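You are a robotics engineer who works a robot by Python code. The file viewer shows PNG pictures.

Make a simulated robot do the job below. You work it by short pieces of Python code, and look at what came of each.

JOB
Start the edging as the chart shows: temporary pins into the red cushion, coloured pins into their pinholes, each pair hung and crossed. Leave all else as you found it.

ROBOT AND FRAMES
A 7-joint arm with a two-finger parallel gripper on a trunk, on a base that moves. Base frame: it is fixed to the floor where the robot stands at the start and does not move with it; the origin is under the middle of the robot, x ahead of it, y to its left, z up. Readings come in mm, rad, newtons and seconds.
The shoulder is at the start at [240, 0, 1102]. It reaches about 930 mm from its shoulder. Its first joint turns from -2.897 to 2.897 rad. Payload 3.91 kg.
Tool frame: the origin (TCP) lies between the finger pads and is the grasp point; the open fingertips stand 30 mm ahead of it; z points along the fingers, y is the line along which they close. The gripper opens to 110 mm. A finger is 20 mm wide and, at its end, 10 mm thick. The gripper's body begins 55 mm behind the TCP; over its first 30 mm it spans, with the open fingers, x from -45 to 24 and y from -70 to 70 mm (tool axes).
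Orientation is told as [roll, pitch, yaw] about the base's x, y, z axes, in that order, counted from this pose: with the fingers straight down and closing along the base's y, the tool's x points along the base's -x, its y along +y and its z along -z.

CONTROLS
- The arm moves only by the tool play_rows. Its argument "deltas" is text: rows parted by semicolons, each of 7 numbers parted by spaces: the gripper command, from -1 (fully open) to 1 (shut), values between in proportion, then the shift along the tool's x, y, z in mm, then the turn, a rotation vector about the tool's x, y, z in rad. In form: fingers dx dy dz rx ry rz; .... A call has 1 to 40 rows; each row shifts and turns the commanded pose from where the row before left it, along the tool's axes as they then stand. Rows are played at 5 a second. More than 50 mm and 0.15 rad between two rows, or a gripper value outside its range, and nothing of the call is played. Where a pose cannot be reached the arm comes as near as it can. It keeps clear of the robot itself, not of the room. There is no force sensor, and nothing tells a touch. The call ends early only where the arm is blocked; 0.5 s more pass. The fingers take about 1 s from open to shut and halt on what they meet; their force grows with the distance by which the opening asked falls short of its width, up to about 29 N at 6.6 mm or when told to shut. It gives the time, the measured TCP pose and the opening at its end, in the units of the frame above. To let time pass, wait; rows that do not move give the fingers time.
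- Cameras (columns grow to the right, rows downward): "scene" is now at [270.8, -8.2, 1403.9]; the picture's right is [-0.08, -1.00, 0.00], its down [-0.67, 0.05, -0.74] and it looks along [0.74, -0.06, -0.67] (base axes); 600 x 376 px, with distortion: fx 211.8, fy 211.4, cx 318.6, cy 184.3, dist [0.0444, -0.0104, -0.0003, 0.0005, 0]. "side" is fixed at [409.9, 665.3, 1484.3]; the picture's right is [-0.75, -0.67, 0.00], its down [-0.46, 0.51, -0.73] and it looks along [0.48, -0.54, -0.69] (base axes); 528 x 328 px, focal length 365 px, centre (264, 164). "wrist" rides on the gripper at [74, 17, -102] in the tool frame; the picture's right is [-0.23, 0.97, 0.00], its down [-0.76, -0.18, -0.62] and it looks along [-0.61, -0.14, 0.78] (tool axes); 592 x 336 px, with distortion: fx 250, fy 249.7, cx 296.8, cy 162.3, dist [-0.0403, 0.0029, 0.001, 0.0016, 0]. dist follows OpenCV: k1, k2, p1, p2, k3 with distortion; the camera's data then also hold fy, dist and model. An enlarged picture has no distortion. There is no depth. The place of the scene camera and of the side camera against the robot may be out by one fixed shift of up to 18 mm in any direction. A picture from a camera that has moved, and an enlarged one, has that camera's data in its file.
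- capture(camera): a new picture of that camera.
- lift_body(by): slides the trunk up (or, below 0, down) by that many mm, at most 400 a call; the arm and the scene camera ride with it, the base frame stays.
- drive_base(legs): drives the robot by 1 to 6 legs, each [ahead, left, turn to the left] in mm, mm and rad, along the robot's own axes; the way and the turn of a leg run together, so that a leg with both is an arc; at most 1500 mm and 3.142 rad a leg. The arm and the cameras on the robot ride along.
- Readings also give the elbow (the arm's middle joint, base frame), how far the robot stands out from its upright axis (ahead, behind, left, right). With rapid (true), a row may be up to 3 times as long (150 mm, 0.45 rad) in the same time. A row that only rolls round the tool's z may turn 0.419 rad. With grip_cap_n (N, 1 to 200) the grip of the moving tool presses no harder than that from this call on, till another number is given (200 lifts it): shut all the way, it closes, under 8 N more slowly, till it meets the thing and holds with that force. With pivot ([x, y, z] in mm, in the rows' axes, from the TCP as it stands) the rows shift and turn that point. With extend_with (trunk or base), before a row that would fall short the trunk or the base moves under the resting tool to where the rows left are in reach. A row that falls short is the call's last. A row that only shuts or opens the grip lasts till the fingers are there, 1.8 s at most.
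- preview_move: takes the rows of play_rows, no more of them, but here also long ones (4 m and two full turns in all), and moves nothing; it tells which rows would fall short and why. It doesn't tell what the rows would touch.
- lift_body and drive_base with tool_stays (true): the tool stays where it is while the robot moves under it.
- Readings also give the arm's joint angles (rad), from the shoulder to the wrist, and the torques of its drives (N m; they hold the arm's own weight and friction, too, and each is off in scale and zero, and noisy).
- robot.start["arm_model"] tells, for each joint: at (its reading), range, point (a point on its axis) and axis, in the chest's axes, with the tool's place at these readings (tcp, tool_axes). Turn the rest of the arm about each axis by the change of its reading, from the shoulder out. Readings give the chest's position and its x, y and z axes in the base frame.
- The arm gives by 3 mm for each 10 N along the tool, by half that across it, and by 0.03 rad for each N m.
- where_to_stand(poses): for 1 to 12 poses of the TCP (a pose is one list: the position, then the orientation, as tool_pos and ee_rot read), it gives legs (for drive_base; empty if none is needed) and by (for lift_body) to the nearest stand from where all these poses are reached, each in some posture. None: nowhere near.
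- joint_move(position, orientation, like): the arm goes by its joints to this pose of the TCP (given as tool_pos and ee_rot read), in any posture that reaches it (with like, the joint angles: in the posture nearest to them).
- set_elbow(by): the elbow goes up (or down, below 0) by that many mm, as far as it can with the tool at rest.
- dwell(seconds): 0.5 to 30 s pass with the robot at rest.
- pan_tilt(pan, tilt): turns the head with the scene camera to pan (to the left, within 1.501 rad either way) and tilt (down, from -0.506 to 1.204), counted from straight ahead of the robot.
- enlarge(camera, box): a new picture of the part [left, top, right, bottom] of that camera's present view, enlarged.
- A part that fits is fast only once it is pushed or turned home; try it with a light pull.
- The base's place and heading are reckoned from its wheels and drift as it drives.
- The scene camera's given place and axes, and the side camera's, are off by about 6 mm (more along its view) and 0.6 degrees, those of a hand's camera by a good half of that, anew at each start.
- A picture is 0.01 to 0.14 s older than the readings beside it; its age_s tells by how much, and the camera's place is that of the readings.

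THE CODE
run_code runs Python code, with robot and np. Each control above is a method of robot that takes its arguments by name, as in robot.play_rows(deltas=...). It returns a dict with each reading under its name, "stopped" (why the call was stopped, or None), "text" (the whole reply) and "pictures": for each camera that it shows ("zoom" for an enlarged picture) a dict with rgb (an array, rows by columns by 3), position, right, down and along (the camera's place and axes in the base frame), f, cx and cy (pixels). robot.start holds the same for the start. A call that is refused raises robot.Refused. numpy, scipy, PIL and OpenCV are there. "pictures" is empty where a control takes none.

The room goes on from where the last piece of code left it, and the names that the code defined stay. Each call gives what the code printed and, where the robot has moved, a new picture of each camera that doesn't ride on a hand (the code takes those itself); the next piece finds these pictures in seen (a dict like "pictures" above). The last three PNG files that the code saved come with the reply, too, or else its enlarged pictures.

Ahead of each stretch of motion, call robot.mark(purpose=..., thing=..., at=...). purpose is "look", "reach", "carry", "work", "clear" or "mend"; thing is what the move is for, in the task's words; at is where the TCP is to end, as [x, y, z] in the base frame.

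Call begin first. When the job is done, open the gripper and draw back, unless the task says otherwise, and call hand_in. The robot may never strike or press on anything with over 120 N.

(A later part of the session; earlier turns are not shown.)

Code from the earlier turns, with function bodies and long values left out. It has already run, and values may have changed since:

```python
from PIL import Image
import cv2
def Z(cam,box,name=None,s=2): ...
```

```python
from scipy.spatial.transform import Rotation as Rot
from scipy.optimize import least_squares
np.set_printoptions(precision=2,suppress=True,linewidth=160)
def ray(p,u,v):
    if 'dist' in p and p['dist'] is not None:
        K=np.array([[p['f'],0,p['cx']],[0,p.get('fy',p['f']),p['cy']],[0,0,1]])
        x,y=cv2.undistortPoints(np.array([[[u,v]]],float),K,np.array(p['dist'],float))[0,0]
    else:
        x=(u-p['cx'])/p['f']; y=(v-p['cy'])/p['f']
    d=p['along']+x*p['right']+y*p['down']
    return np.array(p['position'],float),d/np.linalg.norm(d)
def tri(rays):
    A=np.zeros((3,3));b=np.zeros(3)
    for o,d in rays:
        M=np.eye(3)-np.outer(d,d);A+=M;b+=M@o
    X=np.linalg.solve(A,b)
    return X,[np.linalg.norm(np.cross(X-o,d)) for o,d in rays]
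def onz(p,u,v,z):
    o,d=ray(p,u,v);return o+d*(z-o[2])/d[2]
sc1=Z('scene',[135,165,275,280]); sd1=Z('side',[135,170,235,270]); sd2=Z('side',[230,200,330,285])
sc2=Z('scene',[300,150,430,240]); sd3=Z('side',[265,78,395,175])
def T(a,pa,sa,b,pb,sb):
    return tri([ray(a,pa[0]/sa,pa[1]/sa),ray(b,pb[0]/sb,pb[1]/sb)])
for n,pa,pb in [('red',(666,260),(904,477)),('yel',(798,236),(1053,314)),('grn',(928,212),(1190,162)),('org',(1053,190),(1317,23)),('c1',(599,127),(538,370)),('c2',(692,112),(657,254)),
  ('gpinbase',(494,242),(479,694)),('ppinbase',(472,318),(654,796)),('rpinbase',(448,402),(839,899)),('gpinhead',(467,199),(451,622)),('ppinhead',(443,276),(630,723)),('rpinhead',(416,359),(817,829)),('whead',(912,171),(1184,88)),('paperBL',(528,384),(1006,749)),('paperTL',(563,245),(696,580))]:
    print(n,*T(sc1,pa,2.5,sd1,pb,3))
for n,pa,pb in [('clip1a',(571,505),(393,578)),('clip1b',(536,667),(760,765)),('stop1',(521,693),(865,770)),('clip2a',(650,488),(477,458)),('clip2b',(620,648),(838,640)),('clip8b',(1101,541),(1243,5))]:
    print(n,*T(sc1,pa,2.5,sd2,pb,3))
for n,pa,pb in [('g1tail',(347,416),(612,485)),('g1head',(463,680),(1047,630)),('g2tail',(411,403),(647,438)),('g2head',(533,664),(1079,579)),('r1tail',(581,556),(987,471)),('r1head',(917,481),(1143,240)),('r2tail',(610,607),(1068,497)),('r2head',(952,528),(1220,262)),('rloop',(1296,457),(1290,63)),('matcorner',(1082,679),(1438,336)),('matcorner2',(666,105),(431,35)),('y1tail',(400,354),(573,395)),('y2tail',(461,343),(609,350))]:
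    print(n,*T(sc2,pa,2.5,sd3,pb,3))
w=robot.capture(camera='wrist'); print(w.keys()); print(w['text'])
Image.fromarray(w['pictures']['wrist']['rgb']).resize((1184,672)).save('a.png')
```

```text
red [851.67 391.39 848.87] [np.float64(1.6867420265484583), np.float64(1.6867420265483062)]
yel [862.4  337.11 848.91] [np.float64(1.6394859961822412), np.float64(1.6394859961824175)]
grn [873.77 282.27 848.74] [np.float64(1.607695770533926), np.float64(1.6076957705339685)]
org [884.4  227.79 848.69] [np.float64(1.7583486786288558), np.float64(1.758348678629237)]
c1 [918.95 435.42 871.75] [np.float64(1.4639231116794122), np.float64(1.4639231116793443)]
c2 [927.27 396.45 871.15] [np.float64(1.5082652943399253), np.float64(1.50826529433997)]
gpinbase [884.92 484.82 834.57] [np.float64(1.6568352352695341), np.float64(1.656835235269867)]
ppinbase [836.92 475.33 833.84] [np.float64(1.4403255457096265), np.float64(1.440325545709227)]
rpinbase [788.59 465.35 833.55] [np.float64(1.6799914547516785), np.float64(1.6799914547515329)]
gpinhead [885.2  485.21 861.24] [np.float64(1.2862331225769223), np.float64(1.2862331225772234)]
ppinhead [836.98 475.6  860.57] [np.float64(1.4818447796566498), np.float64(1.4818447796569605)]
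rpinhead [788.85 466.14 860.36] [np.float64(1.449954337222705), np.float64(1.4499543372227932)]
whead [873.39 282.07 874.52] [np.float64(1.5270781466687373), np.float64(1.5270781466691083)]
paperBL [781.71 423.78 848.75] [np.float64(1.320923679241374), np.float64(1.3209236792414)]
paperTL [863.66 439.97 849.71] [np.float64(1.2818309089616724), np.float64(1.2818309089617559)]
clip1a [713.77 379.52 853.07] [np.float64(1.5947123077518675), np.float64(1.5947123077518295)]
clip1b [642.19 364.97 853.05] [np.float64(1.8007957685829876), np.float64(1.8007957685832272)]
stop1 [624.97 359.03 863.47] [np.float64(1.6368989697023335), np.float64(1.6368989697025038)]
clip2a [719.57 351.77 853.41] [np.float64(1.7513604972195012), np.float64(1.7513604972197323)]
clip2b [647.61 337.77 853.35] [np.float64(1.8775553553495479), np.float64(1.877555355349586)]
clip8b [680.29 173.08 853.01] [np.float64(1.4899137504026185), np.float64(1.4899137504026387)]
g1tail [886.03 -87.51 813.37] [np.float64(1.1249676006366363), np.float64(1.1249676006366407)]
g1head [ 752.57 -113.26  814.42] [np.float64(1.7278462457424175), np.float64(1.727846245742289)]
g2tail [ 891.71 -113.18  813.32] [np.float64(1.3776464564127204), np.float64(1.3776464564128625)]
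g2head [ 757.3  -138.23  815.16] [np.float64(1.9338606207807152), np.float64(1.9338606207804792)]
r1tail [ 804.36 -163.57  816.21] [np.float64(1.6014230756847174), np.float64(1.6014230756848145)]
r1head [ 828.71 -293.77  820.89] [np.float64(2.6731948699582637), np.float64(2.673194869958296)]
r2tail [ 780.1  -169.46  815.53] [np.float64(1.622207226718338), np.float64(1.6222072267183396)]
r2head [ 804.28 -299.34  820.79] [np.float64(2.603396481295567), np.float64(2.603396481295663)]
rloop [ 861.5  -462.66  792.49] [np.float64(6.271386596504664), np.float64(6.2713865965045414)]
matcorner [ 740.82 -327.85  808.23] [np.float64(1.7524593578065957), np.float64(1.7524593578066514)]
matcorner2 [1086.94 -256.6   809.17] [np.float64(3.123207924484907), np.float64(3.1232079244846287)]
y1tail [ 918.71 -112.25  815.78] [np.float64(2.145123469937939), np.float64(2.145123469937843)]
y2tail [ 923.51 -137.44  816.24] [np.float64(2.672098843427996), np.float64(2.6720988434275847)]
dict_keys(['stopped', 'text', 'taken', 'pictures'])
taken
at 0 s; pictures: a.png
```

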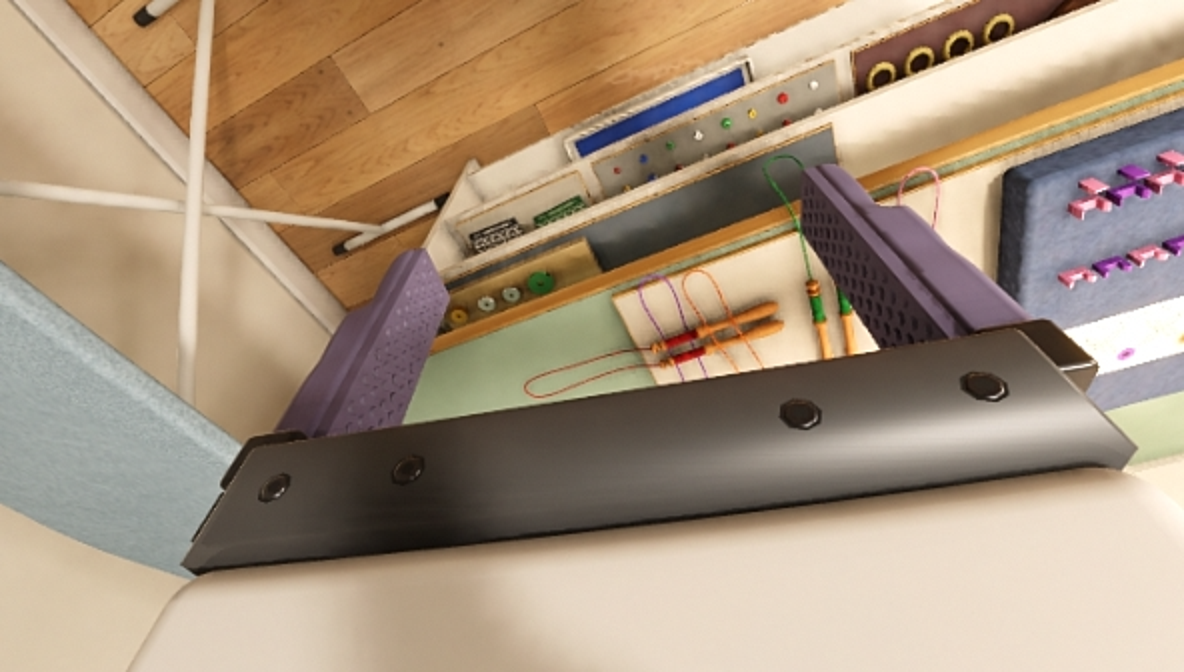

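```python
import time
th=np.radians(11.3)
U=np.array([np.cos(th),np.sin(th),0]);V=np.array([-np.sin(th),np.cos(th),0]);ZZ=np.array([0,0,1.])
def uv(X): X=np.array(X);return np.array([X@U,X@V,X[2]])
def xyz(u,v,z): return u*U+v*V+z*ZZ
S0=robot.start['pictures']['scene'];D0=robot.start['pictures']['side']
for px in [(10,318),(150,284),(400,221),(478,200)]: print('table edge',uv(onz(S0,*px,800)))
for px in [(210,154),(281,86)]: print('chart bottom',uv(onz(D0,*px,803)))
print('chart top',[uv(tri([ray(S0,*a),ray(D0,*b)])[0]) for a,b in [((243.5,103),(151,57)),((338,94),(244,2))]])
print('red loop',uv(onz(sc2,1296/2.5,457/2.5,802)),uv([828.7,-293.8,820]),uv([804.3,-299.3,820]))
print('pink',[uv(onz(sd3,a/3,b/3,z)) for a,b,z in [(218,524,815),(634,688,815),(265,478,815),(676,637,815),(1203,890,806)]])
print('orange',[uv(onz(sd3,a/3,b/3,z)) for a,b,z in [(431,231,815),(824,354,815),(467,192,815),(858,313,815),(1362,465,809)]])
print('purple',[uv(onz(sd3,a/3,b/3,z)) for a,b,z in [(538,146,815),(924,263,815),(571,110,815),(953,224,815),(1435,408,809)]])
print('yellow',[uv(onz(sd3,a/3,b/3,z)) for a,b,z in [(187,267,815),(577,394,815),(228,228,815),(612,349,815)]])
print('tray rim',[uv(onz(D0,a,b,850)) for a,b in [(65,208),(150,268),(230,326)]])
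print('pillow corners',[uv(onz(D0,a,b,847)) for a,b in [(149,217),(282,291),(353,168),(244,127)]])
poses=[list(xyz(*p))+[0,0,y] for p,y in [((963,303,890),th),((986,248,960),th),((745,-75,890),th),((745,233,890),th),((950,-300,850),th),((745,-390,850),th-np.pi/2),((860,-360,850),th-np.pi)]]
print(robot.where_to_stand(poses=poses)['text'])
```

```text
table edge [643.03 612.54 800.  ]
table edge [638.77 312.72 800.  ]
table edge [ 638.65 -467.45  800.  ]
table edge [ 649.16 -807.87  800.  ]
chart bottom [1050.13  -10.14  803.  ]
chart bottom [1050.22 -427.64  803.  ]
chart top [array([1193.06,   -4.85, 1060.6 ]), array([1184.26, -414.58, 1065.25])]
red loop [ 739.29 -607.59  802.  ] [ 755.07 -450.49  820.  ] [ 730.06 -451.1   820.  ]
pink [array([ 943.6 , -183.21,  815.  ]), array([ 807.42, -177.38,  815.  ]), array([ 942.42, -209.62,  815.  ]), array([ 806.5 , -203.69,  815.  ]), array([ 645.9 , -188.57,  806.  ])]
orange [array([ 959.51, -351.88,  815.  ]), array([ 823.57, -352.74,  815.  ]), array([ 959.71, -378.26,  815.  ]), array([ 822.92, -378.73,  815.  ]), array([ 664.19, -389.74,  809.  ])]
purple [array([ 951.76, -415.15,  815.  ]), array([ 815.33, -415.39,  815.  ]), array([ 951.92, -441.03,  815.  ]), array([ 815.51, -441.19,  815.  ]), array([ 653.43, -429.59,  809.  ])]
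yellow [array([1017.33, -294.09,  815.  ]), array([ 880.56, -294.96,  815.  ]), array([1016.93, -320.16,  815.  ]), array([ 881.33, -321.89,  815.  ])]
tray rim [array([1186.13,  342.46,  850.  ]), array([915.24, 358.46, 850.  ]), array([717.72, 372.21, 850.  ])]
pillow corners [array([1007.54,  264.41,  847.  ]), array([671.66, 268.83, 847.  ]), array([ 674.39, -112.22,  847.  ]), array([1002.42, -115.26,  847.  ])]
legs: [[225.0, 75.0, 0.0]]
by: 0.0
at 0 s; pictures: scene, side
```

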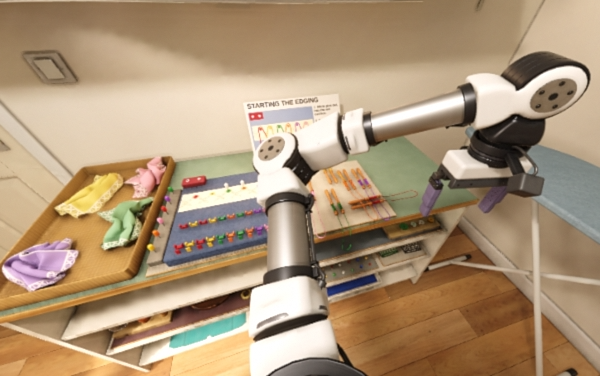

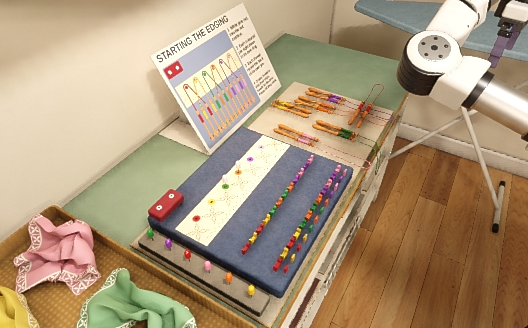

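```python
R0=np.diag([-1.,1,-1])
def RM(rpy): return Rot.from_euler('xyz',rpy).as_matrix()@R0
ST={'r':robot.start,'yaw':0.0,'w':110.0}
LOG=[]
def upd(r,quiet=False):
    ST['r']=r
    y=r['ee_rot'][2]; ST['yaw']=y+2*np.pi*np.round((ST['yaw']-y)/(2*np.pi))
    LOG.append({k:r.get(k) for k in ('time','tool_pos','ee_rot','grip_width','joint angles','joint torques','elbow','chest position','robot x, y, heading','stopped')})
    if not quiet: print('t',r['time'],'tcp',np.array(r['tool_pos']),'uv',uv(r['tool_pos']),'rot',r['ee_rot'],'w',r['grip_width'],'stopped',r['stopped'],'\n  q',r['joint angles'],'tq',r['joint torques'],'elbow',r['elbow'])
    return r
def cur():
    r=ST['r']; return np.array(list(r['tool_pos'])+[r['ee_rot'][0],r['ee_rot'][1],ST['yaw']],float)
robot.mark(purpose='reach',thing='temporary pins',at=[715,-250,1103])
r=upd(robot.drive_base(legs=[[180,45,0]]))
print(r['text'])
```

```text
t 1.8 tcp [ 711.3 -248.7 1102.6] uv [ 648.78 -383.26 1102.6 ] rot [-0.001, -0.002, 0.002] w 110.1 stopped None 
  q [-0.18, 1.702, 1.103, 1.943, 1.262, 1.95, 1.288] tq [0.1, 13.85, -7.74, -0.78, 0.05, 0.19, 0.01] elbow [769.5, 78.9, 1164.0]
time: 1.8
tool_pos: [711.3, -248.7, 1102.6]
ee_rot: [-0.001, -0.002, 0.002]
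grip_width: 110.1
joint angles: [-0.18, 1.702, 1.103, 1.943, 1.262, 1.95, 1.288]
joint torques: [0.1, 13.85, -7.74, -0.78, 0.05, 0.19, 0.01]
elbow: [769.5, 78.9, 1164.0]
trunk travel left (down, up): [-617.0, 66.0]
robot x, y, heading: [174.4, 46.2, 0.004]
stands out: [661.0, 340.0, 340.0, 365.0]
chest position: [315.6, 44.2, 1101.7]
chest axes: [[1.0, 0.0024, -0.0005], [-0.0024, 1.0, -0.0001], [0.0005, 0.0001, 1.0]]
head pan, tilt: [-0.08, 0.737]
at 2 s; pictures: scene, side
```

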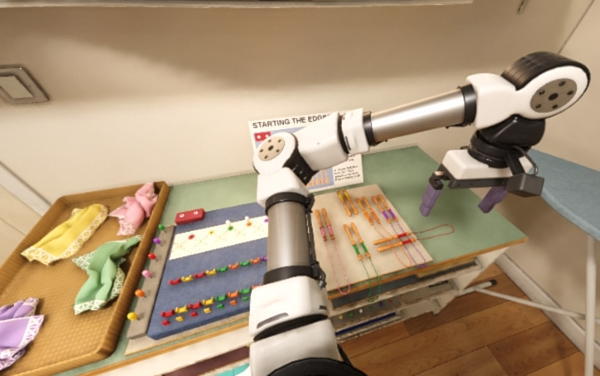

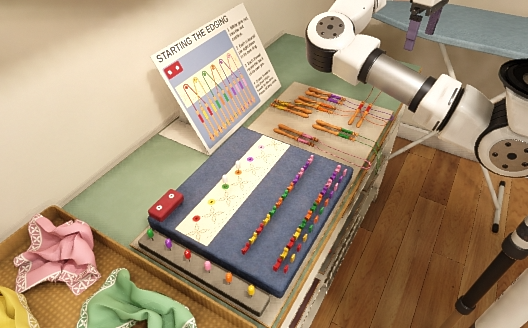

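```python
def rows_for(wps,step=42,astep=0.125,blend=25,start=None,w0=None,ramp=2.5,minrows=1):
    """wps: list of [x,y,z,roll,pitch,yaw,width]; smooth rows through them"""
    s=np.r_[cur() if start is None else start, ST['w'] if w0 is None else w0]
    P=[s]+[np.array(w,float) for w in wps]
    cost=lambda a,b: max(np.linalg.norm(b[:3]-a[:3])/step,np.linalg.norm(b[3:6]-a[3:6])/astep,1e-6)
    pts=[P[0]]
    for i in range(1,len(P)-1):
        bl=blend[i-1] if hasattr(blend,'__len__') else blend
        a,b,c=P[i-1],P[i],P[i+1]
        fa=min(0.5,bl/max(np.linalg.norm(b[:3]-a[:3]),1e-6));fc=min(0.5,bl/max(np.linalg.norm(c[:3]-b[:3]),1e-6))
        A=b+(a-b)*fa;C=b+(c-b)*fc
        for t in np.linspace(0,1,12): pts.append((1-t)**2*A+2*t*(1-t)*b+t*t*C)
    pts.append(P[-1]);pts=np.array(pts)
    cs=np.r_[0,np.cumsum([cost(pts[i],pts[i+1]) for i in range(len(pts)-1)])]
    L=cs[-1]
    n=minrows
    while True:
        k=np.arange(n)+0.5
        vv=np.minimum(1,np.minimum(k,n-k)/ramp)
        if vv.sum()>=L: break
        n+=1
    ss=np.cumsum(vv)/vv.sum()*L
    Q=np.array([np.interp(ss,cs,pts[:,j]) for j in range(7)]).T
    rows=[];p=s[:3];R=RM(s[3:6])
    for q in Q:
        R2=RM(q[3:6]);d=R.T@(q[:3]-p);rv=Rot.from_matrix(R.T@R2).as_rotvec()
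        rows.append([np.clip(1-q[6]/55,-1,1),*d,*rv]);p=q[:3];R=R2
    return rows,Q
def txt(rows): return '; '.join('%.4f %.3f %.3f %.3f %.5f %.5f %.5f'%tuple(r) for r in rows)
def play(rows,quiet=False,**k):
    for i in range(0,len(rows),40):
        r=robot.play_rows(deltas=txt(rows[i:i+40]),**k)
        ST['w']=(1-rows[min(i+39,len(rows)-1)][0])*55
        upd(r,quiet or i+40<len(rows))
        if r['stopped']: print('STOPPED',r['text']);break
    return r
def go(wps,quiet=False,kw={},**k):
    rows,Q=rows_for(wps,**k); ST['target']=Q[-1]
    r=play(rows,quiet,**kw)
    if not quiet: print('  err',cur()[:3]-Q[-1][:3],(cur()[3:]-Q[-1][3:6])*1000,'rows',len(rows))
    return r
def prev(wps,**k):
    rows,Q=rows_for(wps,**k); r=robot.preview_move(deltas=txt(rows[:40])); print(len(rows),r['text']); return r
def W(u,v,z,yaw,w,pitch=0,roll=0): return [*xyz(u,v,z),roll,pitch,th+np.radians(yaw),w]
def proj(p,X):
    X=np.atleast_2d(X)-p['position'];c=np.c_[X@p['right'],X@p['down'],X@p['along']]
    if p.get('dist') is not None:
        K=np.array([[p['f'],0,p['cx']],[0,p.get('fy',p['f']),p['cy']],[0,0,1]])
        return cv2.projectPoints(c,np.zeros(3),np.zeros(3),K,np.array(p['dist'],float))[0][:,0]
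    return np.c_[p['cx']+p['f']*c[:,0]/c[:,2],p['cy']+p['f']*c[:,1]/c[:,2]]
def cap(cam,name=None,s=2):
    p=robot.capture(camera=cam)['pictures'][cam]
    if name: sv(p['rgb'],name,s)
    return p
def sv(rgb,name,s=1):
    im=Image.fromarray(np.ascontiguousarray(rgb))
    if s!=1: im=im.resize((int(im.width*s),int(im.height*s)),Image.LANCZOS)
    im.save(name)
hover=W(912,50,965,90,60)
prev([hover])
c0=np.r_[cur(),110]
via=lambda f: list(c0+(np.array(hover)-c0)*f)
robot.mark(purpose='reach',thing='temporary pin in the orange ring',at=list(xyz(912,50,895)))
v1=via(0.5);v1[6]=110
go([v1])
w=cap('wrist','a.png',2)
print({k:v for k,v in w.items() if k!='rgb'})
```

```text
17 every row is in reach
t 4.3 tcp [ 796.4  -12.6 1036.3] uv [ 778.49 -168.41 1036.3 ] rot [0.002, 0.001, 0.882] w 110.1 stopped None 
  q [-0.958, 1.787, 1.292, 2.131, 1.236, 1.686, 1.038] tq [0.81, 12.51, -7.47, -1.22, 0.07, 0.22, 0.0] elbow [642.5, 312.3, 1190.6]
  err [-1.51 -2.12  2.5 ] [ 2.5   2.   -3.01] rows 10
{'position': array([ 736.7,  -58.1, 1137.2]), 'right': array([-0.61,  0.79,  0.  ]), 'down': array([0.62, 0.47, 0.62]), 'along': array([ 0.49,  0.38, -0.78]), 'f': 250.0, 'cx': 296.8, 'cy': 162.3, 'fy': 249.7, 'dist': array([-0.04,  0.  ,  0.  ,  0.  ,  0.  ]), 'model': 'radial', 'age_s': 0.044}
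at 4 s; pictures: scene, side, a.png
```

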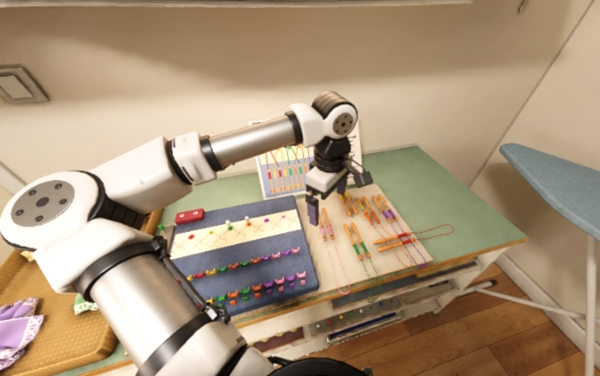

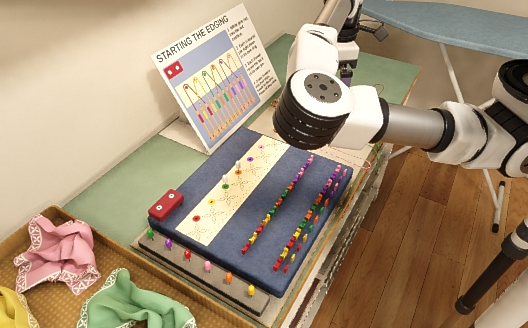

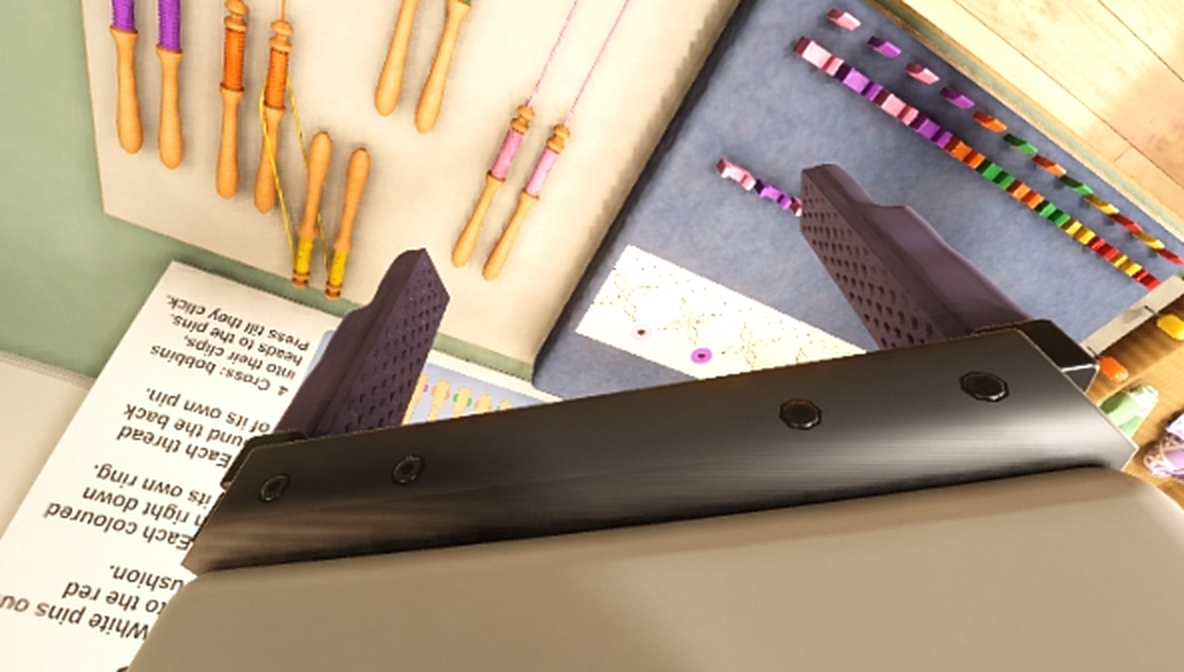

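```python
SZ={'wrist':(592,336),'side':(528,328),'scene':(600,376)}
def ZB(cam,cx,cy,zoom):
    Wd,H=SZ[cam];bw,bh=Wd/zoom/2,H/zoom/2
    cx=np.clip(cx,bw,Wd-bw);cy=np.clip(cy,bh,H-bh)
    return robot.enlarge(camera=cam,box=[float(cx-bw),float(cy-bh),float(cx+bw),float(cy+bh)])['pictures']['zoom']
t0=time.time()
for c in [(100,60),(300,60),(300,160),(500,60)]:
    p=ZB('wrist',*c,4);print({k:v for k,v in p.items() if k!='rgb'},p['rgb'].shape)
print(time.time()-t0)
sv(p['rgb'],'a.png')
```

```text
{'position': array([ 736.7,  -58.1, 1137.2]), 'right': array([-0.61,  0.79,  0.  ]), 'down': array([0.62, 0.47, 0.62]), 'along': array([ 0.49,  0.38, -0.78]), 'f': 891.0, 'cx': 1036.2, 'cy': 553.1, 'age_s': 0.044} (335, 592, 3)
{'position': array([ 736.7,  -58.1, 1137.2]), 'right': array([-0.61,  0.79,  0.  ]), 'down': array([0.62, 0.47, 0.62]), 'along': array([ 0.49,  0.38, -0.78]), 'f': 963.6, 'cx': 284.2, 'cy': 568.1, 'age_s': 0.044} (335, 592, 3)
{'position': array([ 736.7,  -58.1, 1137.2]), 'right': array([-0.61,  0.79,  0.  ]), 'down': array([0.62, 0.47, 0.62]), 'along': array([ 0.49,  0.38, -0.78]), 'f': 989.8, 'cx': 283.6, 'cy': 176.6, 'age_s': 0.044} (335, 592, 3)
{'position': array([ 736.7,  -58.1, 1137.2]), 'right': array([-0.61,  0.79,  0.  ]), 'down': array([0.62, 0.47, 0.62]), 'along': array([ 0.49,  0.38, -0.78]), 'f': 899.9, 'cx': -468.4, 'cy': 554.6, 'age_s': 0.044} (335, 592, 3)
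3.541393280029297
at 4 s; pictures: a.png
```

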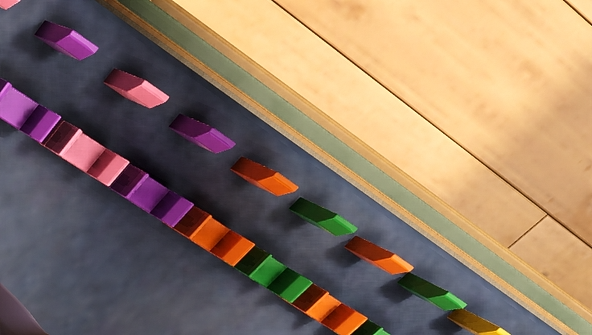

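```python
F0={'wrist':(250.,296.8,162.3),'side':(365.,264,164),'scene':(211.8,318.6,184.3)}
def mosaic(cam,box,zoom=4):
    Wd,H=SZ[cam];bw,bh=Wd/zoom,H/zoom
    nx=max(1,int(np.ceil((box[2]-box[0]-bw)/(bw*0.93)))+1);ny=max(1,int(np.ceil((box[3]-box[1]-bh)/(bh*0.93)))+1)
    xs=np.linspace(box[0]+bw/2,box[2]-bw/2,nx) if nx>1 else [(box[0]+box[2])/2]
    ys=np.linspace(box[1]+bh/2,box[3]-bh/2,ny) if ny>1 else [(box[1]+box[3])/2]
    tiles=[ZB(cam,x,y,zoom) for y in ys for x in xs]
    f=F0[cam][0]*zoom
    x0=min(-t['cx']/t['f'] for t in tiles)*f;x1=max((t['rgb'].shape[1]-t['cx'])/t['f'] for t in tiles)*f
    y0=min(-t['cy']/t['f'] for t in tiles)*f;y1=max((t['rgb'].shape[0]-t['cy'])/t['f'] for t in tiles)*f
    Wm,Hm=int(x1-x0),int(y1-y0);acc=np.zeros((Hm,Wm,3),np.float32);ws=np.zeros((Hm,Wm),np.float32)
    for t in tiles:
        s=f/t['f'];M=np.array([[s,0,(0.5-t['cx'])*s-x0-0.5],[0,s,(0.5-t['cy'])*s-y0-0.5]])
        h,w_=t['rgb'].shape[:2];wy=np.minimum(np.arange(h)+.1,h-np.arange(h)-.9);wx=np.minimum(np.arange(w_)+.1,w_-np.arange(w_)-.9)
        wt=np.minimum(wy[:,None],wx[None,:]).astype(np.float32)
        a=cv2.warpAffine(t['rgb'].astype(np.float32),M,(Wm,Hm),flags=cv2.INTER_CUBIC,borderMode=cv2.BORDER_REPLICATE);b=cv2.warpAffine(wt,M,(Wm,Hm))
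        acc+=a*b[...,None];ws+=b
    p={k:np.array(tiles[0][k],float) for k in('position','right','down','along')}
    p.update(f=f,cx=-x0,cy=-y0,rgb=np.clip(acc/np.maximum(ws,1e-6)[...,None],0,255).astype(np.uint8),cam=cam,tool=cur().copy())
    return p
PICS={}
PICS['w1']=mosaic('wrist',[0,0,592,205],4)
PICS['s1']=mosaic('scene',[150,185,320,315],6)
PICS['d1']=mosaic('side',[135,125,360,305],6)
sv(PICS['w1']['rgb'],'a.png',0.75);sv(PICS['s1']['rgb'],'b.png',1);sv(PICS['d1']['rgb'],'c.png',1)
print([(k,p['rgb'].shape) for k,p in PICS.items()])
```

```text
[('w1', (897, 2562, 3)), ('s1', (771, 1007, 3)), ('d1', (1080, 1350, 3))]
at 4 s; pictures: a.png, b.png, c.png
```

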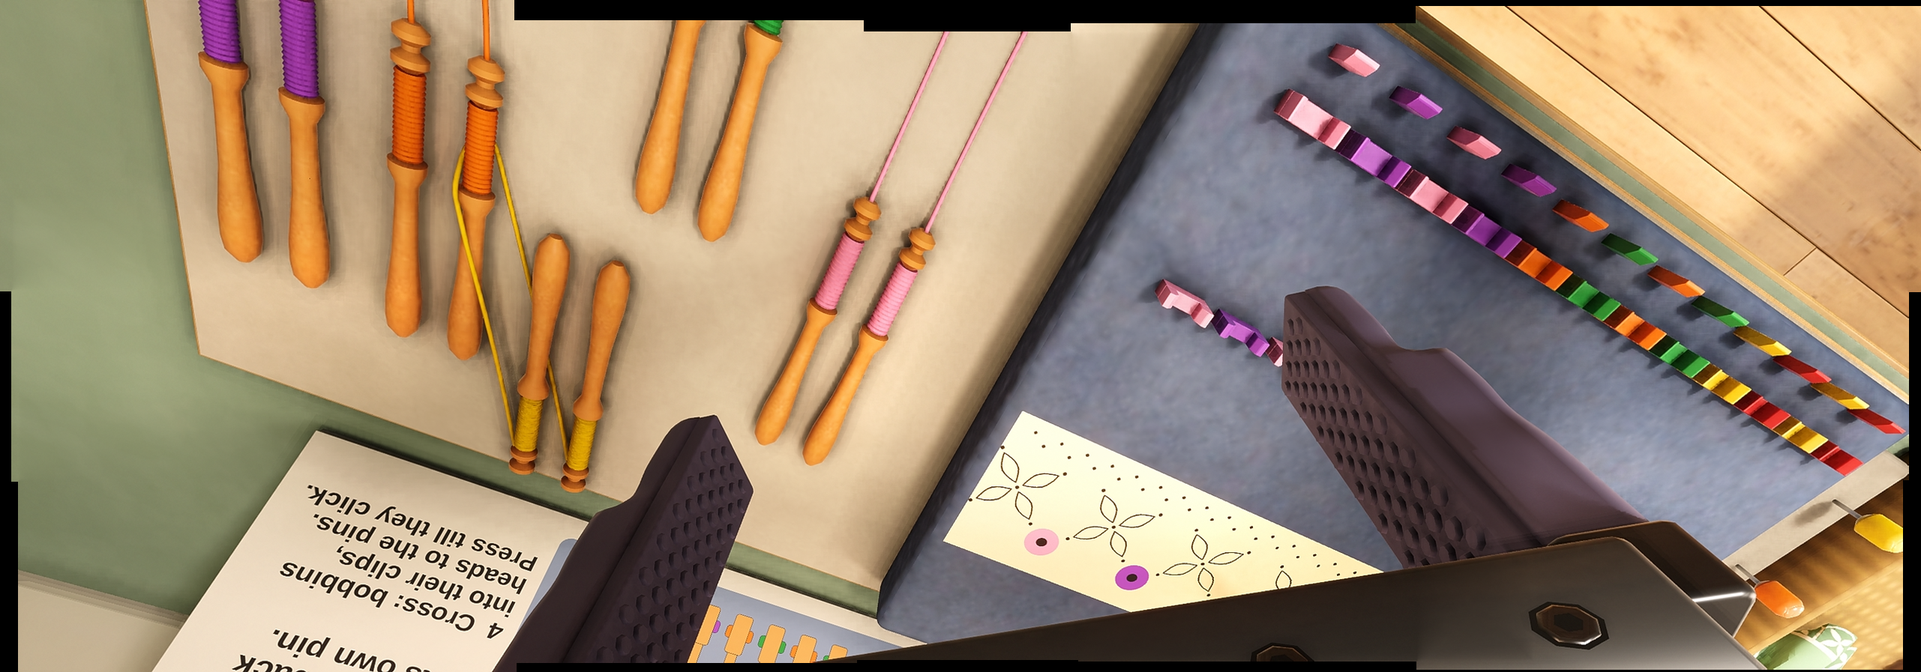

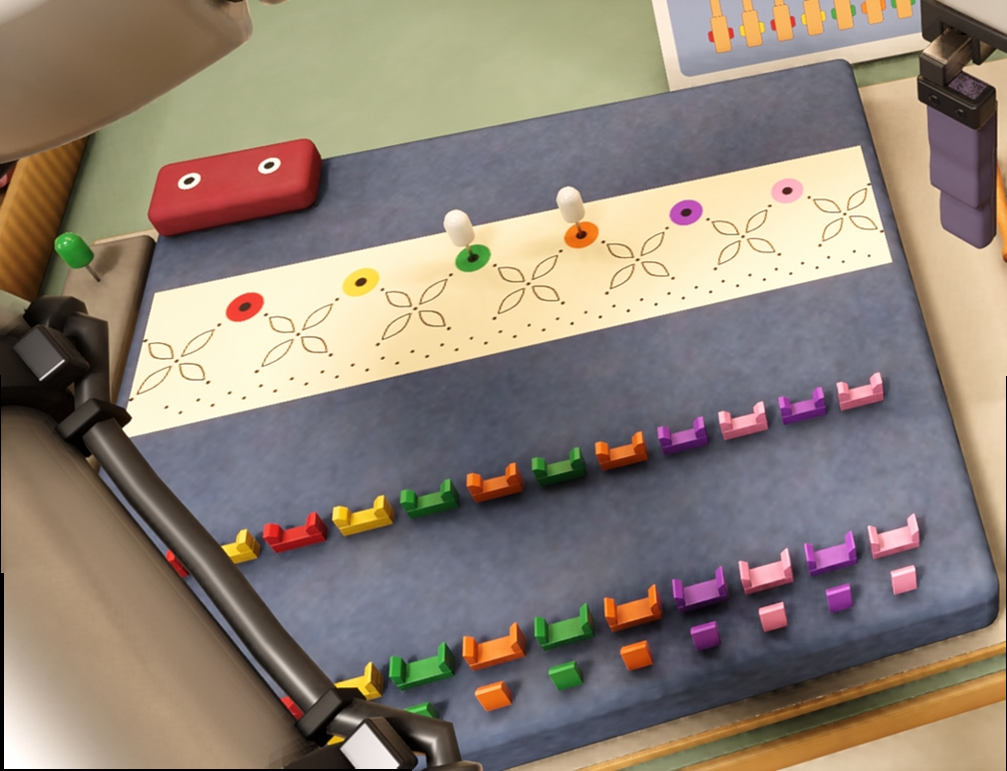

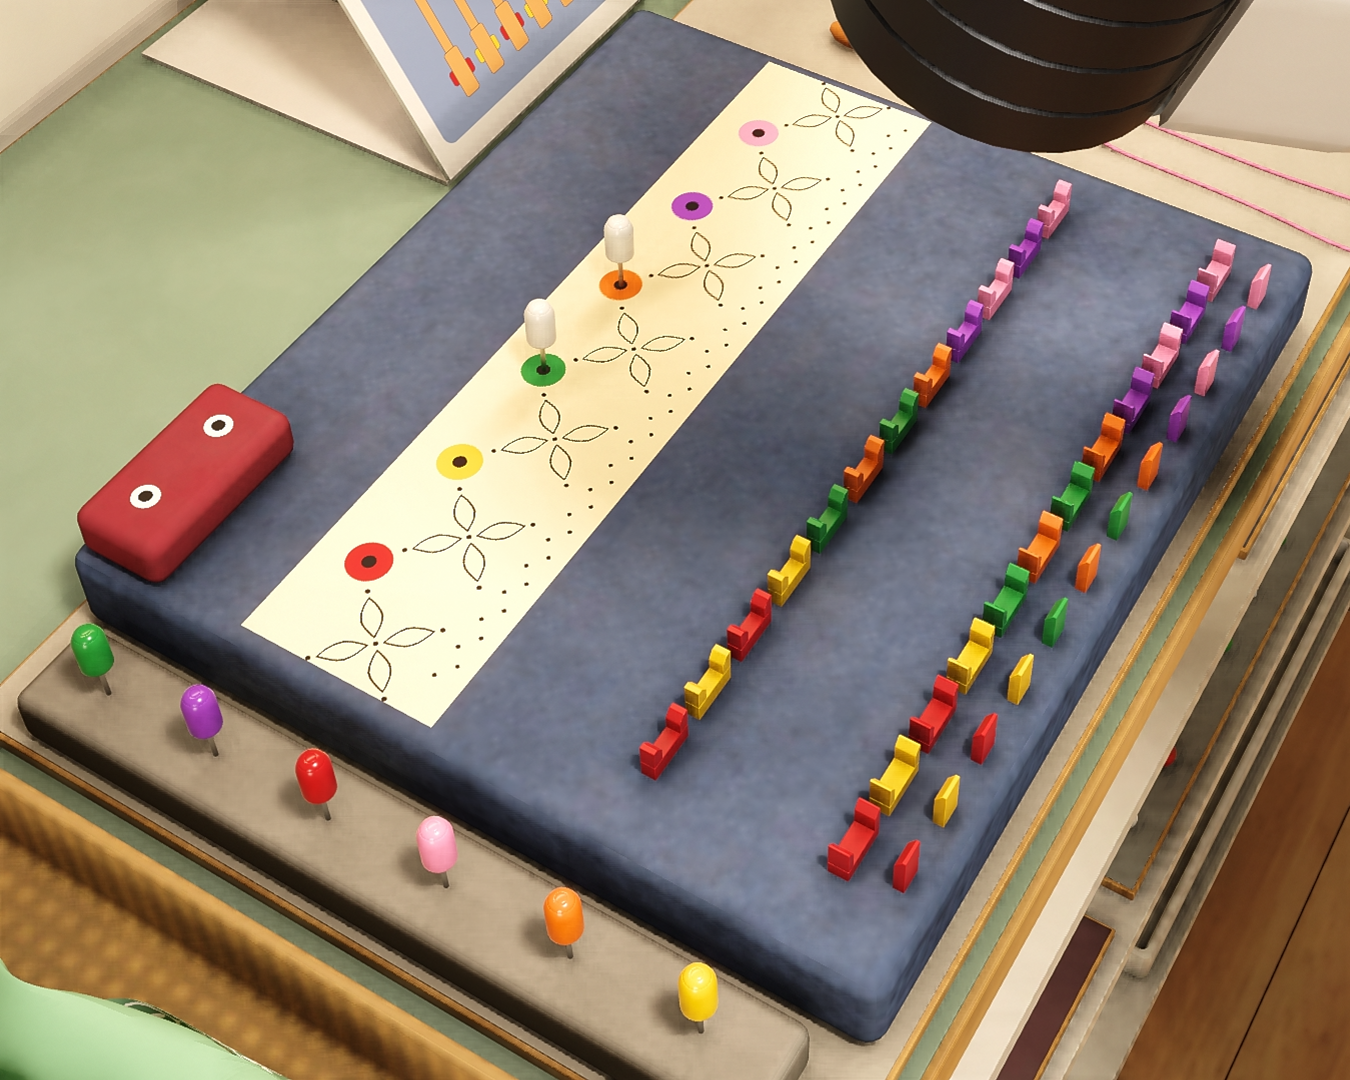

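```python
ST['cmd']=ST['target'][:6].copy()
def go(wps,quiet=False,kw={},**k):
    rows,Q=rows_for(wps,start=ST['cmd'],**k)
    r=play(rows,quiet,**kw); ST['cmd']=Q[-1][:6].copy()
    LOG[-1]['cmd']=ST['cmd'].copy()
    if not quiet: print('  read-cmd uv',uv(cur()[:3]-Q[-1][:3]),(cur()[3:]-Q[-1][3:6])*1000,'rows',len(rows))
    return r
def prev(wps,**k):
    rows,Q=rows_for(wps,start=ST['cmd'],**k); r=robot.preview_move(deltas=txt(rows[:40])); print(len(rows),r['text']); return r
PICS['w1']['cmd']=ST['cmd'].copy()
v2=via(0.82);v2[6]=90
go([v2])
PICS['w2']=mosaic('wrist',[0,0,592,205],4);PICS['w2']['cmd']=ST['cmd'].copy()
go([hover])
PICS['w3']=mosaic('wrist',[0,0,592,205],4);PICS['w3']['cmd']=ST['cmd'].copy()
sv(PICS['w2']['rgb'],'a.png',0.7);sv(PICS['w3']['rgb'],'b.png',0.7)
```

```text
t 6.8 tcp [854.4 141.2 989.9] uv [865.5  -28.95 989.9 ] rot [0.002, -0.005, 1.451] w 89.7 stopped None 
  q [-1.216, 1.726, 1.426, 1.969, 1.374, 1.644, 0.922] tq [1.14, 14.1, -8.03, -0.04, 0.13, 0.23, -0.04] elbow [571.1, 367.5, 1161.8]
  read-cmd uv [ 0.88 -0.97  0.13] [ 2.18 -4.64  0.86] rows 7
t 8.9 tcp [884.4 227.6 963.9] uv [911.85  49.89 963.9 ] rot [0.004, -0.001, 1.763] w 65.0 stopped None 
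  q [-1.269, 1.698, 1.499, 1.78, 1.428, 1.618, 0.859] tq [-0.06, 15.08, -8.77, 0.67, 0.11, 0.09, -0.07] elbow [555.1, 372.1, 1152.3]
  read-cmd uv [-0.15 -0.11 -1.1 ] [ 4.   -1.   -5.02] rows 5
at 9 s; pictures: scene, side, a.png, b.png
```

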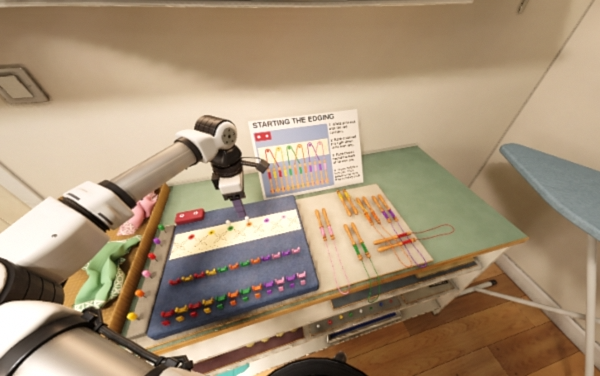

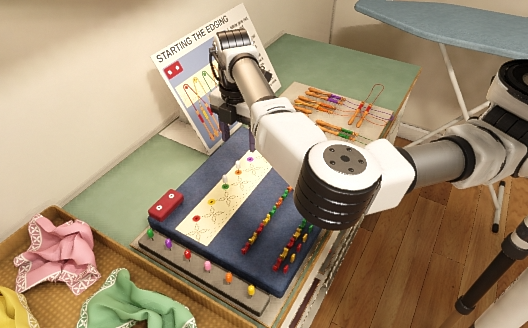

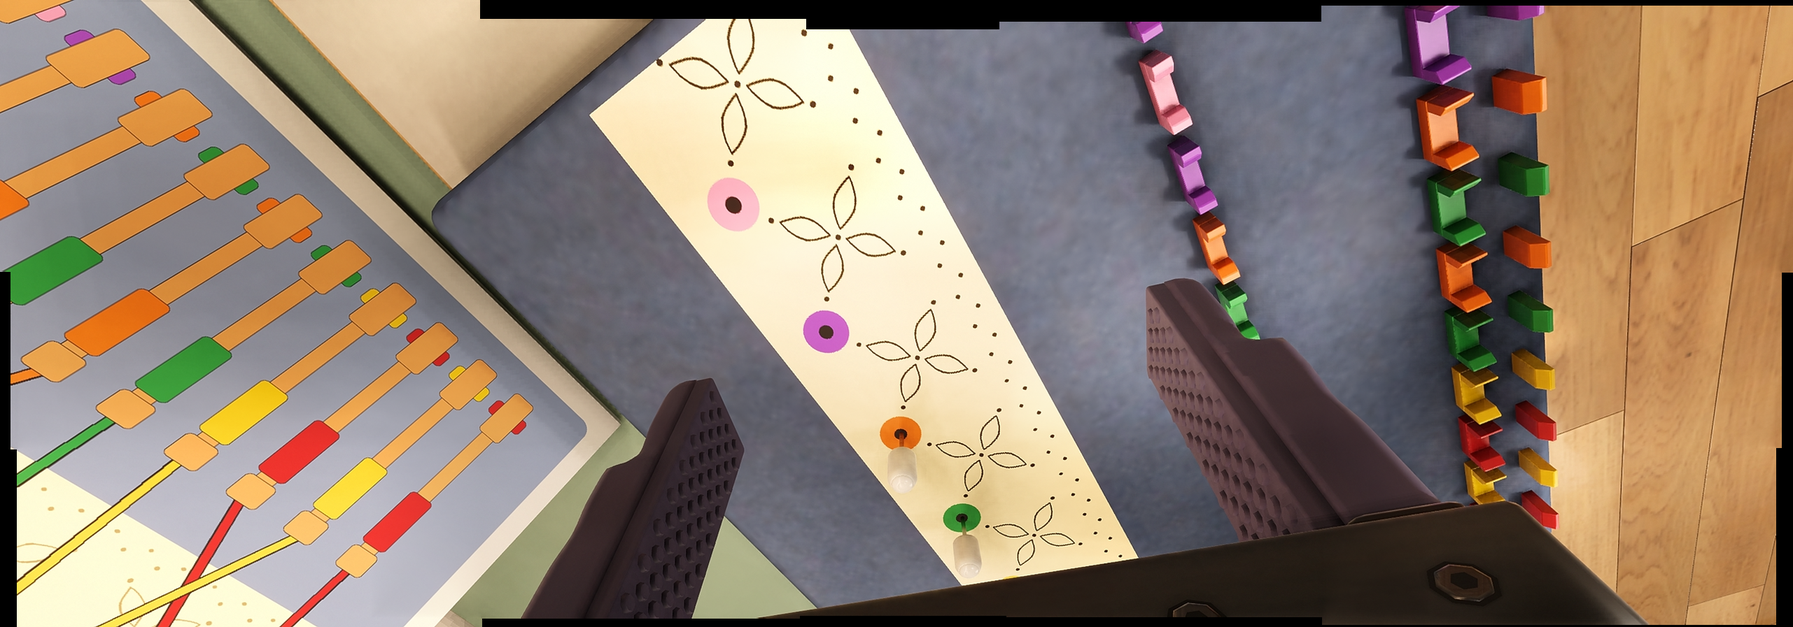

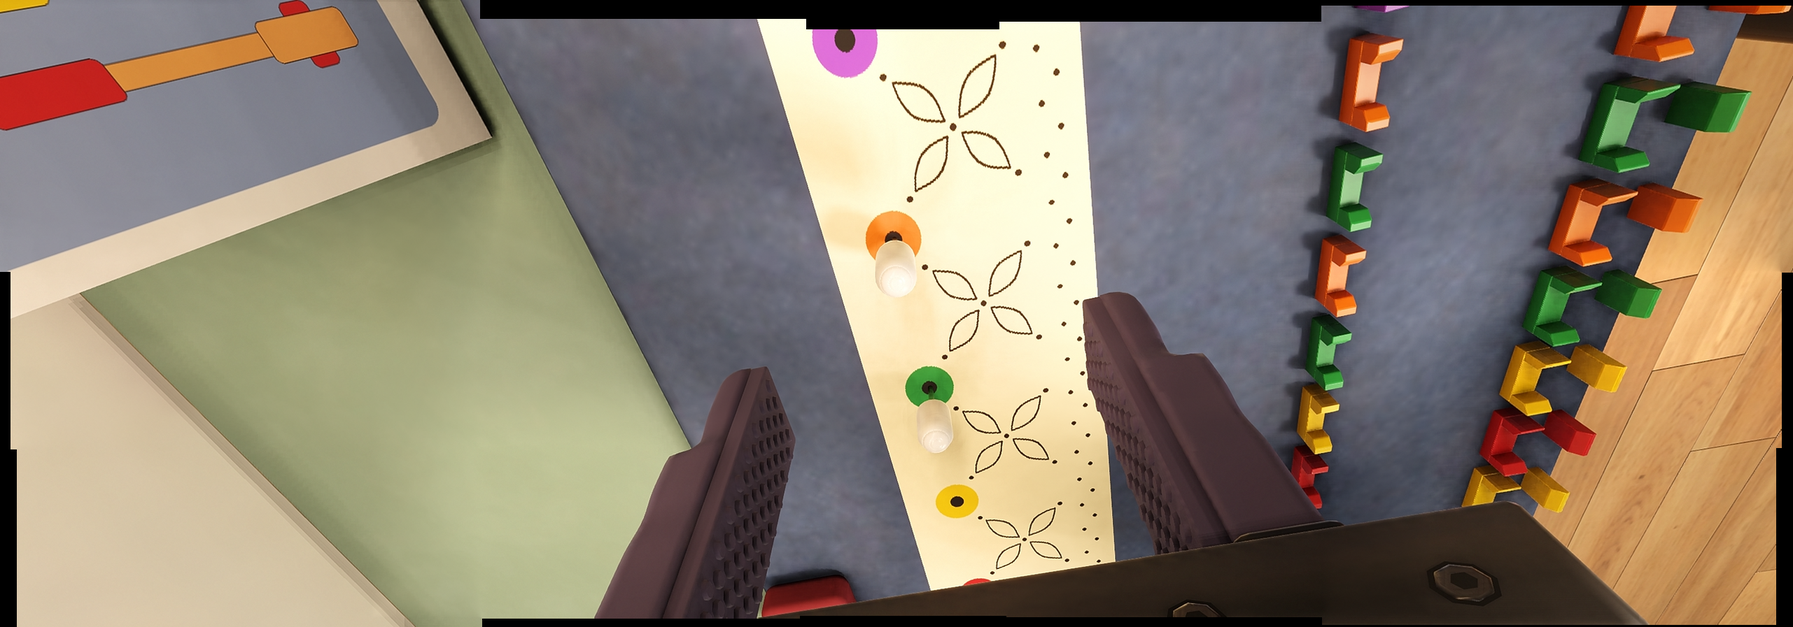

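```python
def crop(p,u,v,r=40,s=5):
    im=p['rgb'];M=np.array([[s,0,(0.5-u+r)*s-0.5],[0,s,(0.5-v+r)*s-0.5]],float)
    return cv2.warpAffine(im,M,(2*r*s,2*r*s),flags=cv2.INTER_CUBIC)
FC={'w1':[(715/.75,415/.75),(753/.75,490/.75),(1285/.75,294/.75),(1283/.75,385/.75)],
    'w2':[(712/.7,379/.7),(744/.7,448/.7),(1147/.7,285/.7),(1147/.7,375/.7)],
    'w3':[(766/.7,367/.7),(795/.7,437/.7),(1083/.7,299/.7),(1086/.7,385/.7)]}
rows=[]
for k in FC:
    cs=[]
    for u,v in FC[k]:
        c=crop(PICS[k],u,v,30,5);c=(255*(c/255.)**0.6).astype(np.uint8).copy();cv2.circle(c,(150,150),3,(0,255,0),-1);cs.append(c)
    rows.append(np.hstack(cs))
sv(np.vstack(rows),'a.png')
print(robot.start['pictures'].keys())
def toolcam(p):
    R=RM(p['tool'][3:]);return R.T@(p['position']-p['tool'][:3]),R.T@np.c_[p['right'],p['down'],p['along']]
for k in FC: 
    a,b=toolcam(PICS[k]);print(a,np.round(b.T,4).tolist())
```

```text
dict_keys(['scene', 'wrist', 'side'])
[  73.17   17.37 -100.79] [[-0.2264, 0.974, 0.0002], [-0.7612, -0.1769, -0.6238], [-0.6075, -0.1414, 0.7815]]
[  74.17   18.91 -101.13] [[-0.2271, 0.9739, 0.0028], [-0.7627, -0.1761, -0.6224], [-0.6056, -0.1434, 0.7828]]
[  74.94   16.84 -101.61] [[-0.2261, 0.9741, -0.0011], [-0.7624, -0.1777, -0.6222], [-0.6063, -0.1398, 0.7829]]
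at 9 s; pictures: a.png
```

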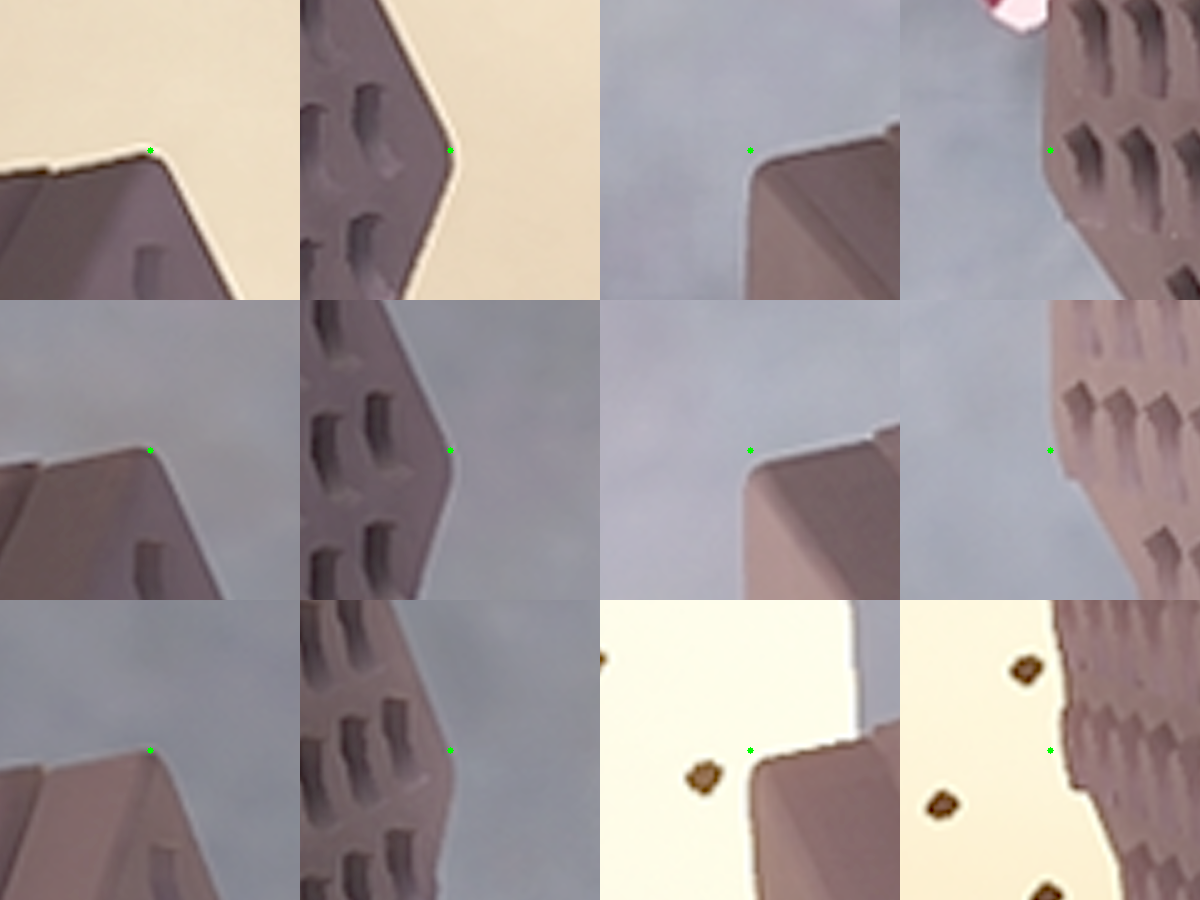

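```python
from scipy import ndimage as ndi
def dots(p,maxarea=900):
    g=p['rgb'].astype(np.float32).mean(2)
    ks=41
    bg=cv2.morphologyEx(g,cv2.MORPH_CLOSE,cv2.getStructuringElement(cv2.MORPH_ELLIPSE,(ks,ks)))
    dk=(bg-g)/np.maximum(bg,1)
    lab,n=ndi.label((dk>0.3)&(bg>170));out=[]
    for i,sl in enumerate(ndi.find_objects(lab)):
        m=lab[sl]==i+1;a=m.sum();h,w=m.shape
        if a<4 or a>maxarea or a<0.55*h*w or max(h,w)>2.3*min(h,w): continue
        s2=tuple(slice(max(0,s.start-2),s.stop+2) for s in sl)
        mm=ndi.binary_dilation(lab[s2]==i+1,iterations=1);wt=np.clip(dk[s2]-0.1,0,0.5)*mm
        yy,xx=np.mgrid[:wt.shape[0],:wt.shape[1]]
        out.append([(xx*wt).sum()/wt.sum()+s2[1].start+.5,(yy*wt).sum()/wt.sum()+s2[0].start+.5,a])
    return np.array(out)
def hole(p,u,v,r=16):
    x0,y0=int(u)-r,int(v)-r;g=p['rgb'][y0:y0+2*r+1,x0:x0+2*r+1].astype(float).max(2)
    lo=g[r-2:r+3,r-2:r+3].mean();hi=np.percentile(g,75);wt=np.clip((hi-g)/(hi-lo),0,1)
    lab,n=ndi.label(wt>0.5);m=ndi.binary_dilation(lab==lab[r,r],iterations=1);wt=np.clip((wt-0.2)/0.6,0,1)*m
    yy,xx=np.mgrid[:2*r+1,:2*r+1];return np.array([(xx*wt).sum()/wt.sum()+x0+.5,(yy*wt).sum()/wt.sum()+y0+.5])
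MAN={'d1':(1,dict(red=(369,561),yellow=(460,461),green=(543,369),orange=(620,285),purple=(692,206),pink=(758,132),f0=(375,643),f1=(469,537),f2=(555,439),f3=(633,349),f4=(707,265),f5=(774,189),f6=(837,117),c1=(145,495),c2=(218,425))),
's1':(1,dict(red=(244,306),yellow=(361,282),green=(473,258),orange=(581,234),purple=(686,212),pink=(787,190),f0=(176,361),f1=(298,334),f2=(415,308),f3=(528,284),f4=(637,259),f5=(743,237),f6=(845,214),c1=(189,181),c2=(269,165))),
'w1':(.75,dict(pink=(1041,542),purple=(1131,578),f6=(1017,487),f5=(1113,527),f4=(1202,564))),
'w2':(.7,dict(pink=(733,205),purple=(826,332),orange=(901,434),green=(962,518),f6=(737,84),f5=(838,237),f4=(917,357),f3=(981,455),f2=(1034,535))),
'w3':(.7,dict(green=(929,387),yellow=(957,501),f4=(953,126),f3=(983,303),f2=(1007,436),f1=(1024,539)))}
d1=PICS['d1']
named={k:onz(d1,*v,849) for k,v in MAN['d1'][1].items() if k[0]!='c'}
D=dots(d1);P=np.array([onz(d1,a,b,849) for a,b,_ in D]);Pu=np.array([uv(x) for x in P])
m=(Pu[:,0]>840)&(Pu[:,0]<915)&(Pu[:,1]>-115)&(Pu[:,1]<270)&(D[:,2]<45)
DOT=P[m];print(len(DOT))
for k in named: print(k,uv(named[k]))
def setcam(p,rv,t):
    q=dict(p);Rm=Rot.from_rotvec(rv).as_matrix()
    q['right'],q['down'],q['along']=Rm@p['right'],Rm@p['down'],Rm@p['along'];q['position']=p['position']+t;return q
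def ortho(p):
    M=np.c_[p['right'],p['down'],p['along']];u_,_,vt=np.linalg.svd(M);M=u_@vt;p['right'],p['down'],p['along']=M.T.copy()
def pnp(p,X,px,sr=0.02,st=15,sp=0.7):
    f=lambda a:np.r_[((proj(setcam(p,a[:3]*1e-3,a[3:]),X)-px)/sp).ravel(),a[:3]*1e-3/sr,a[3:]/st]
    a=least_squares(f,np.zeros(6),loss='soft_l1').x;return setcam(p,a[:3]*1e-3,a[3:]),a
def match(q,Dp,X,tol):
    pr=proj(q,X);d=np.linalg.norm(pr[:,None]-Dp[None,:,:2],axis=2);j=d.argmin(1);ok=d[np.arange(len(X)),j]<tol
    return np.where(ok)[0],Dp[j[ok],:2]
OBS={}
for k,(s,mm) in MAN.items():
    p=PICS[k];ortho(p);ks=[n for n in mm if n[0]!='c']
    q,a=pnp(p,np.array([named[n] for n in ks]),np.array([mm[n] for n in ks])/s)
    p['D']=dots(p)
    for tol in (8,5):
        i,px=match(q,p['D'],DOT,tol);q,a=pnp(p,DOT[i],px)
    OBS[k]=(i,px);p['q']=q
    print(k,len(i),a,np.abs(proj(q,DOT[i])-px).mean())
```

```text
89
red [913.52 215.66 849.  ]
yellow [913.5  159.99 849.  ]
green [913.73 104.44 849.  ]
orange [913.52  49.24 849.  ]
purple [913.47  -6.75 849.  ]
pink [913.97 -62.95 849.  ]
f0 [888.99 243.53 849.  ]
f1 [888.65 188.12 849.  ]
f2 [888.62 132.46 849.  ]
f3 [888.92  77.13 849.  ]
f4 [888.79  20.94 849.  ]
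f5 [888.65 -33.94 849.  ]
f6 [888.69 -89.78 849.  ]
d1 89 [-0.01  0.   -0.   -0.01  0.02 -0.01] 0.0001909005031478568
s1 84 [-10.66  -2.45  -7.48   0.19   9.19   2.77] 0.08608620360486492
w1 43 [-3.65  6.24  3.4   1.64 -2.23 11.96] 0.06920957892801324
w2 61 [-4.53  7.04  2.23  1.81  0.92 11.62] 0.12115873618882955
w3 50 [-3.94  5.65  2.81 -0.38  1.7  10.97] 0.14508411841745017
at 9 s; pictures: none, as the robot has not moved
```

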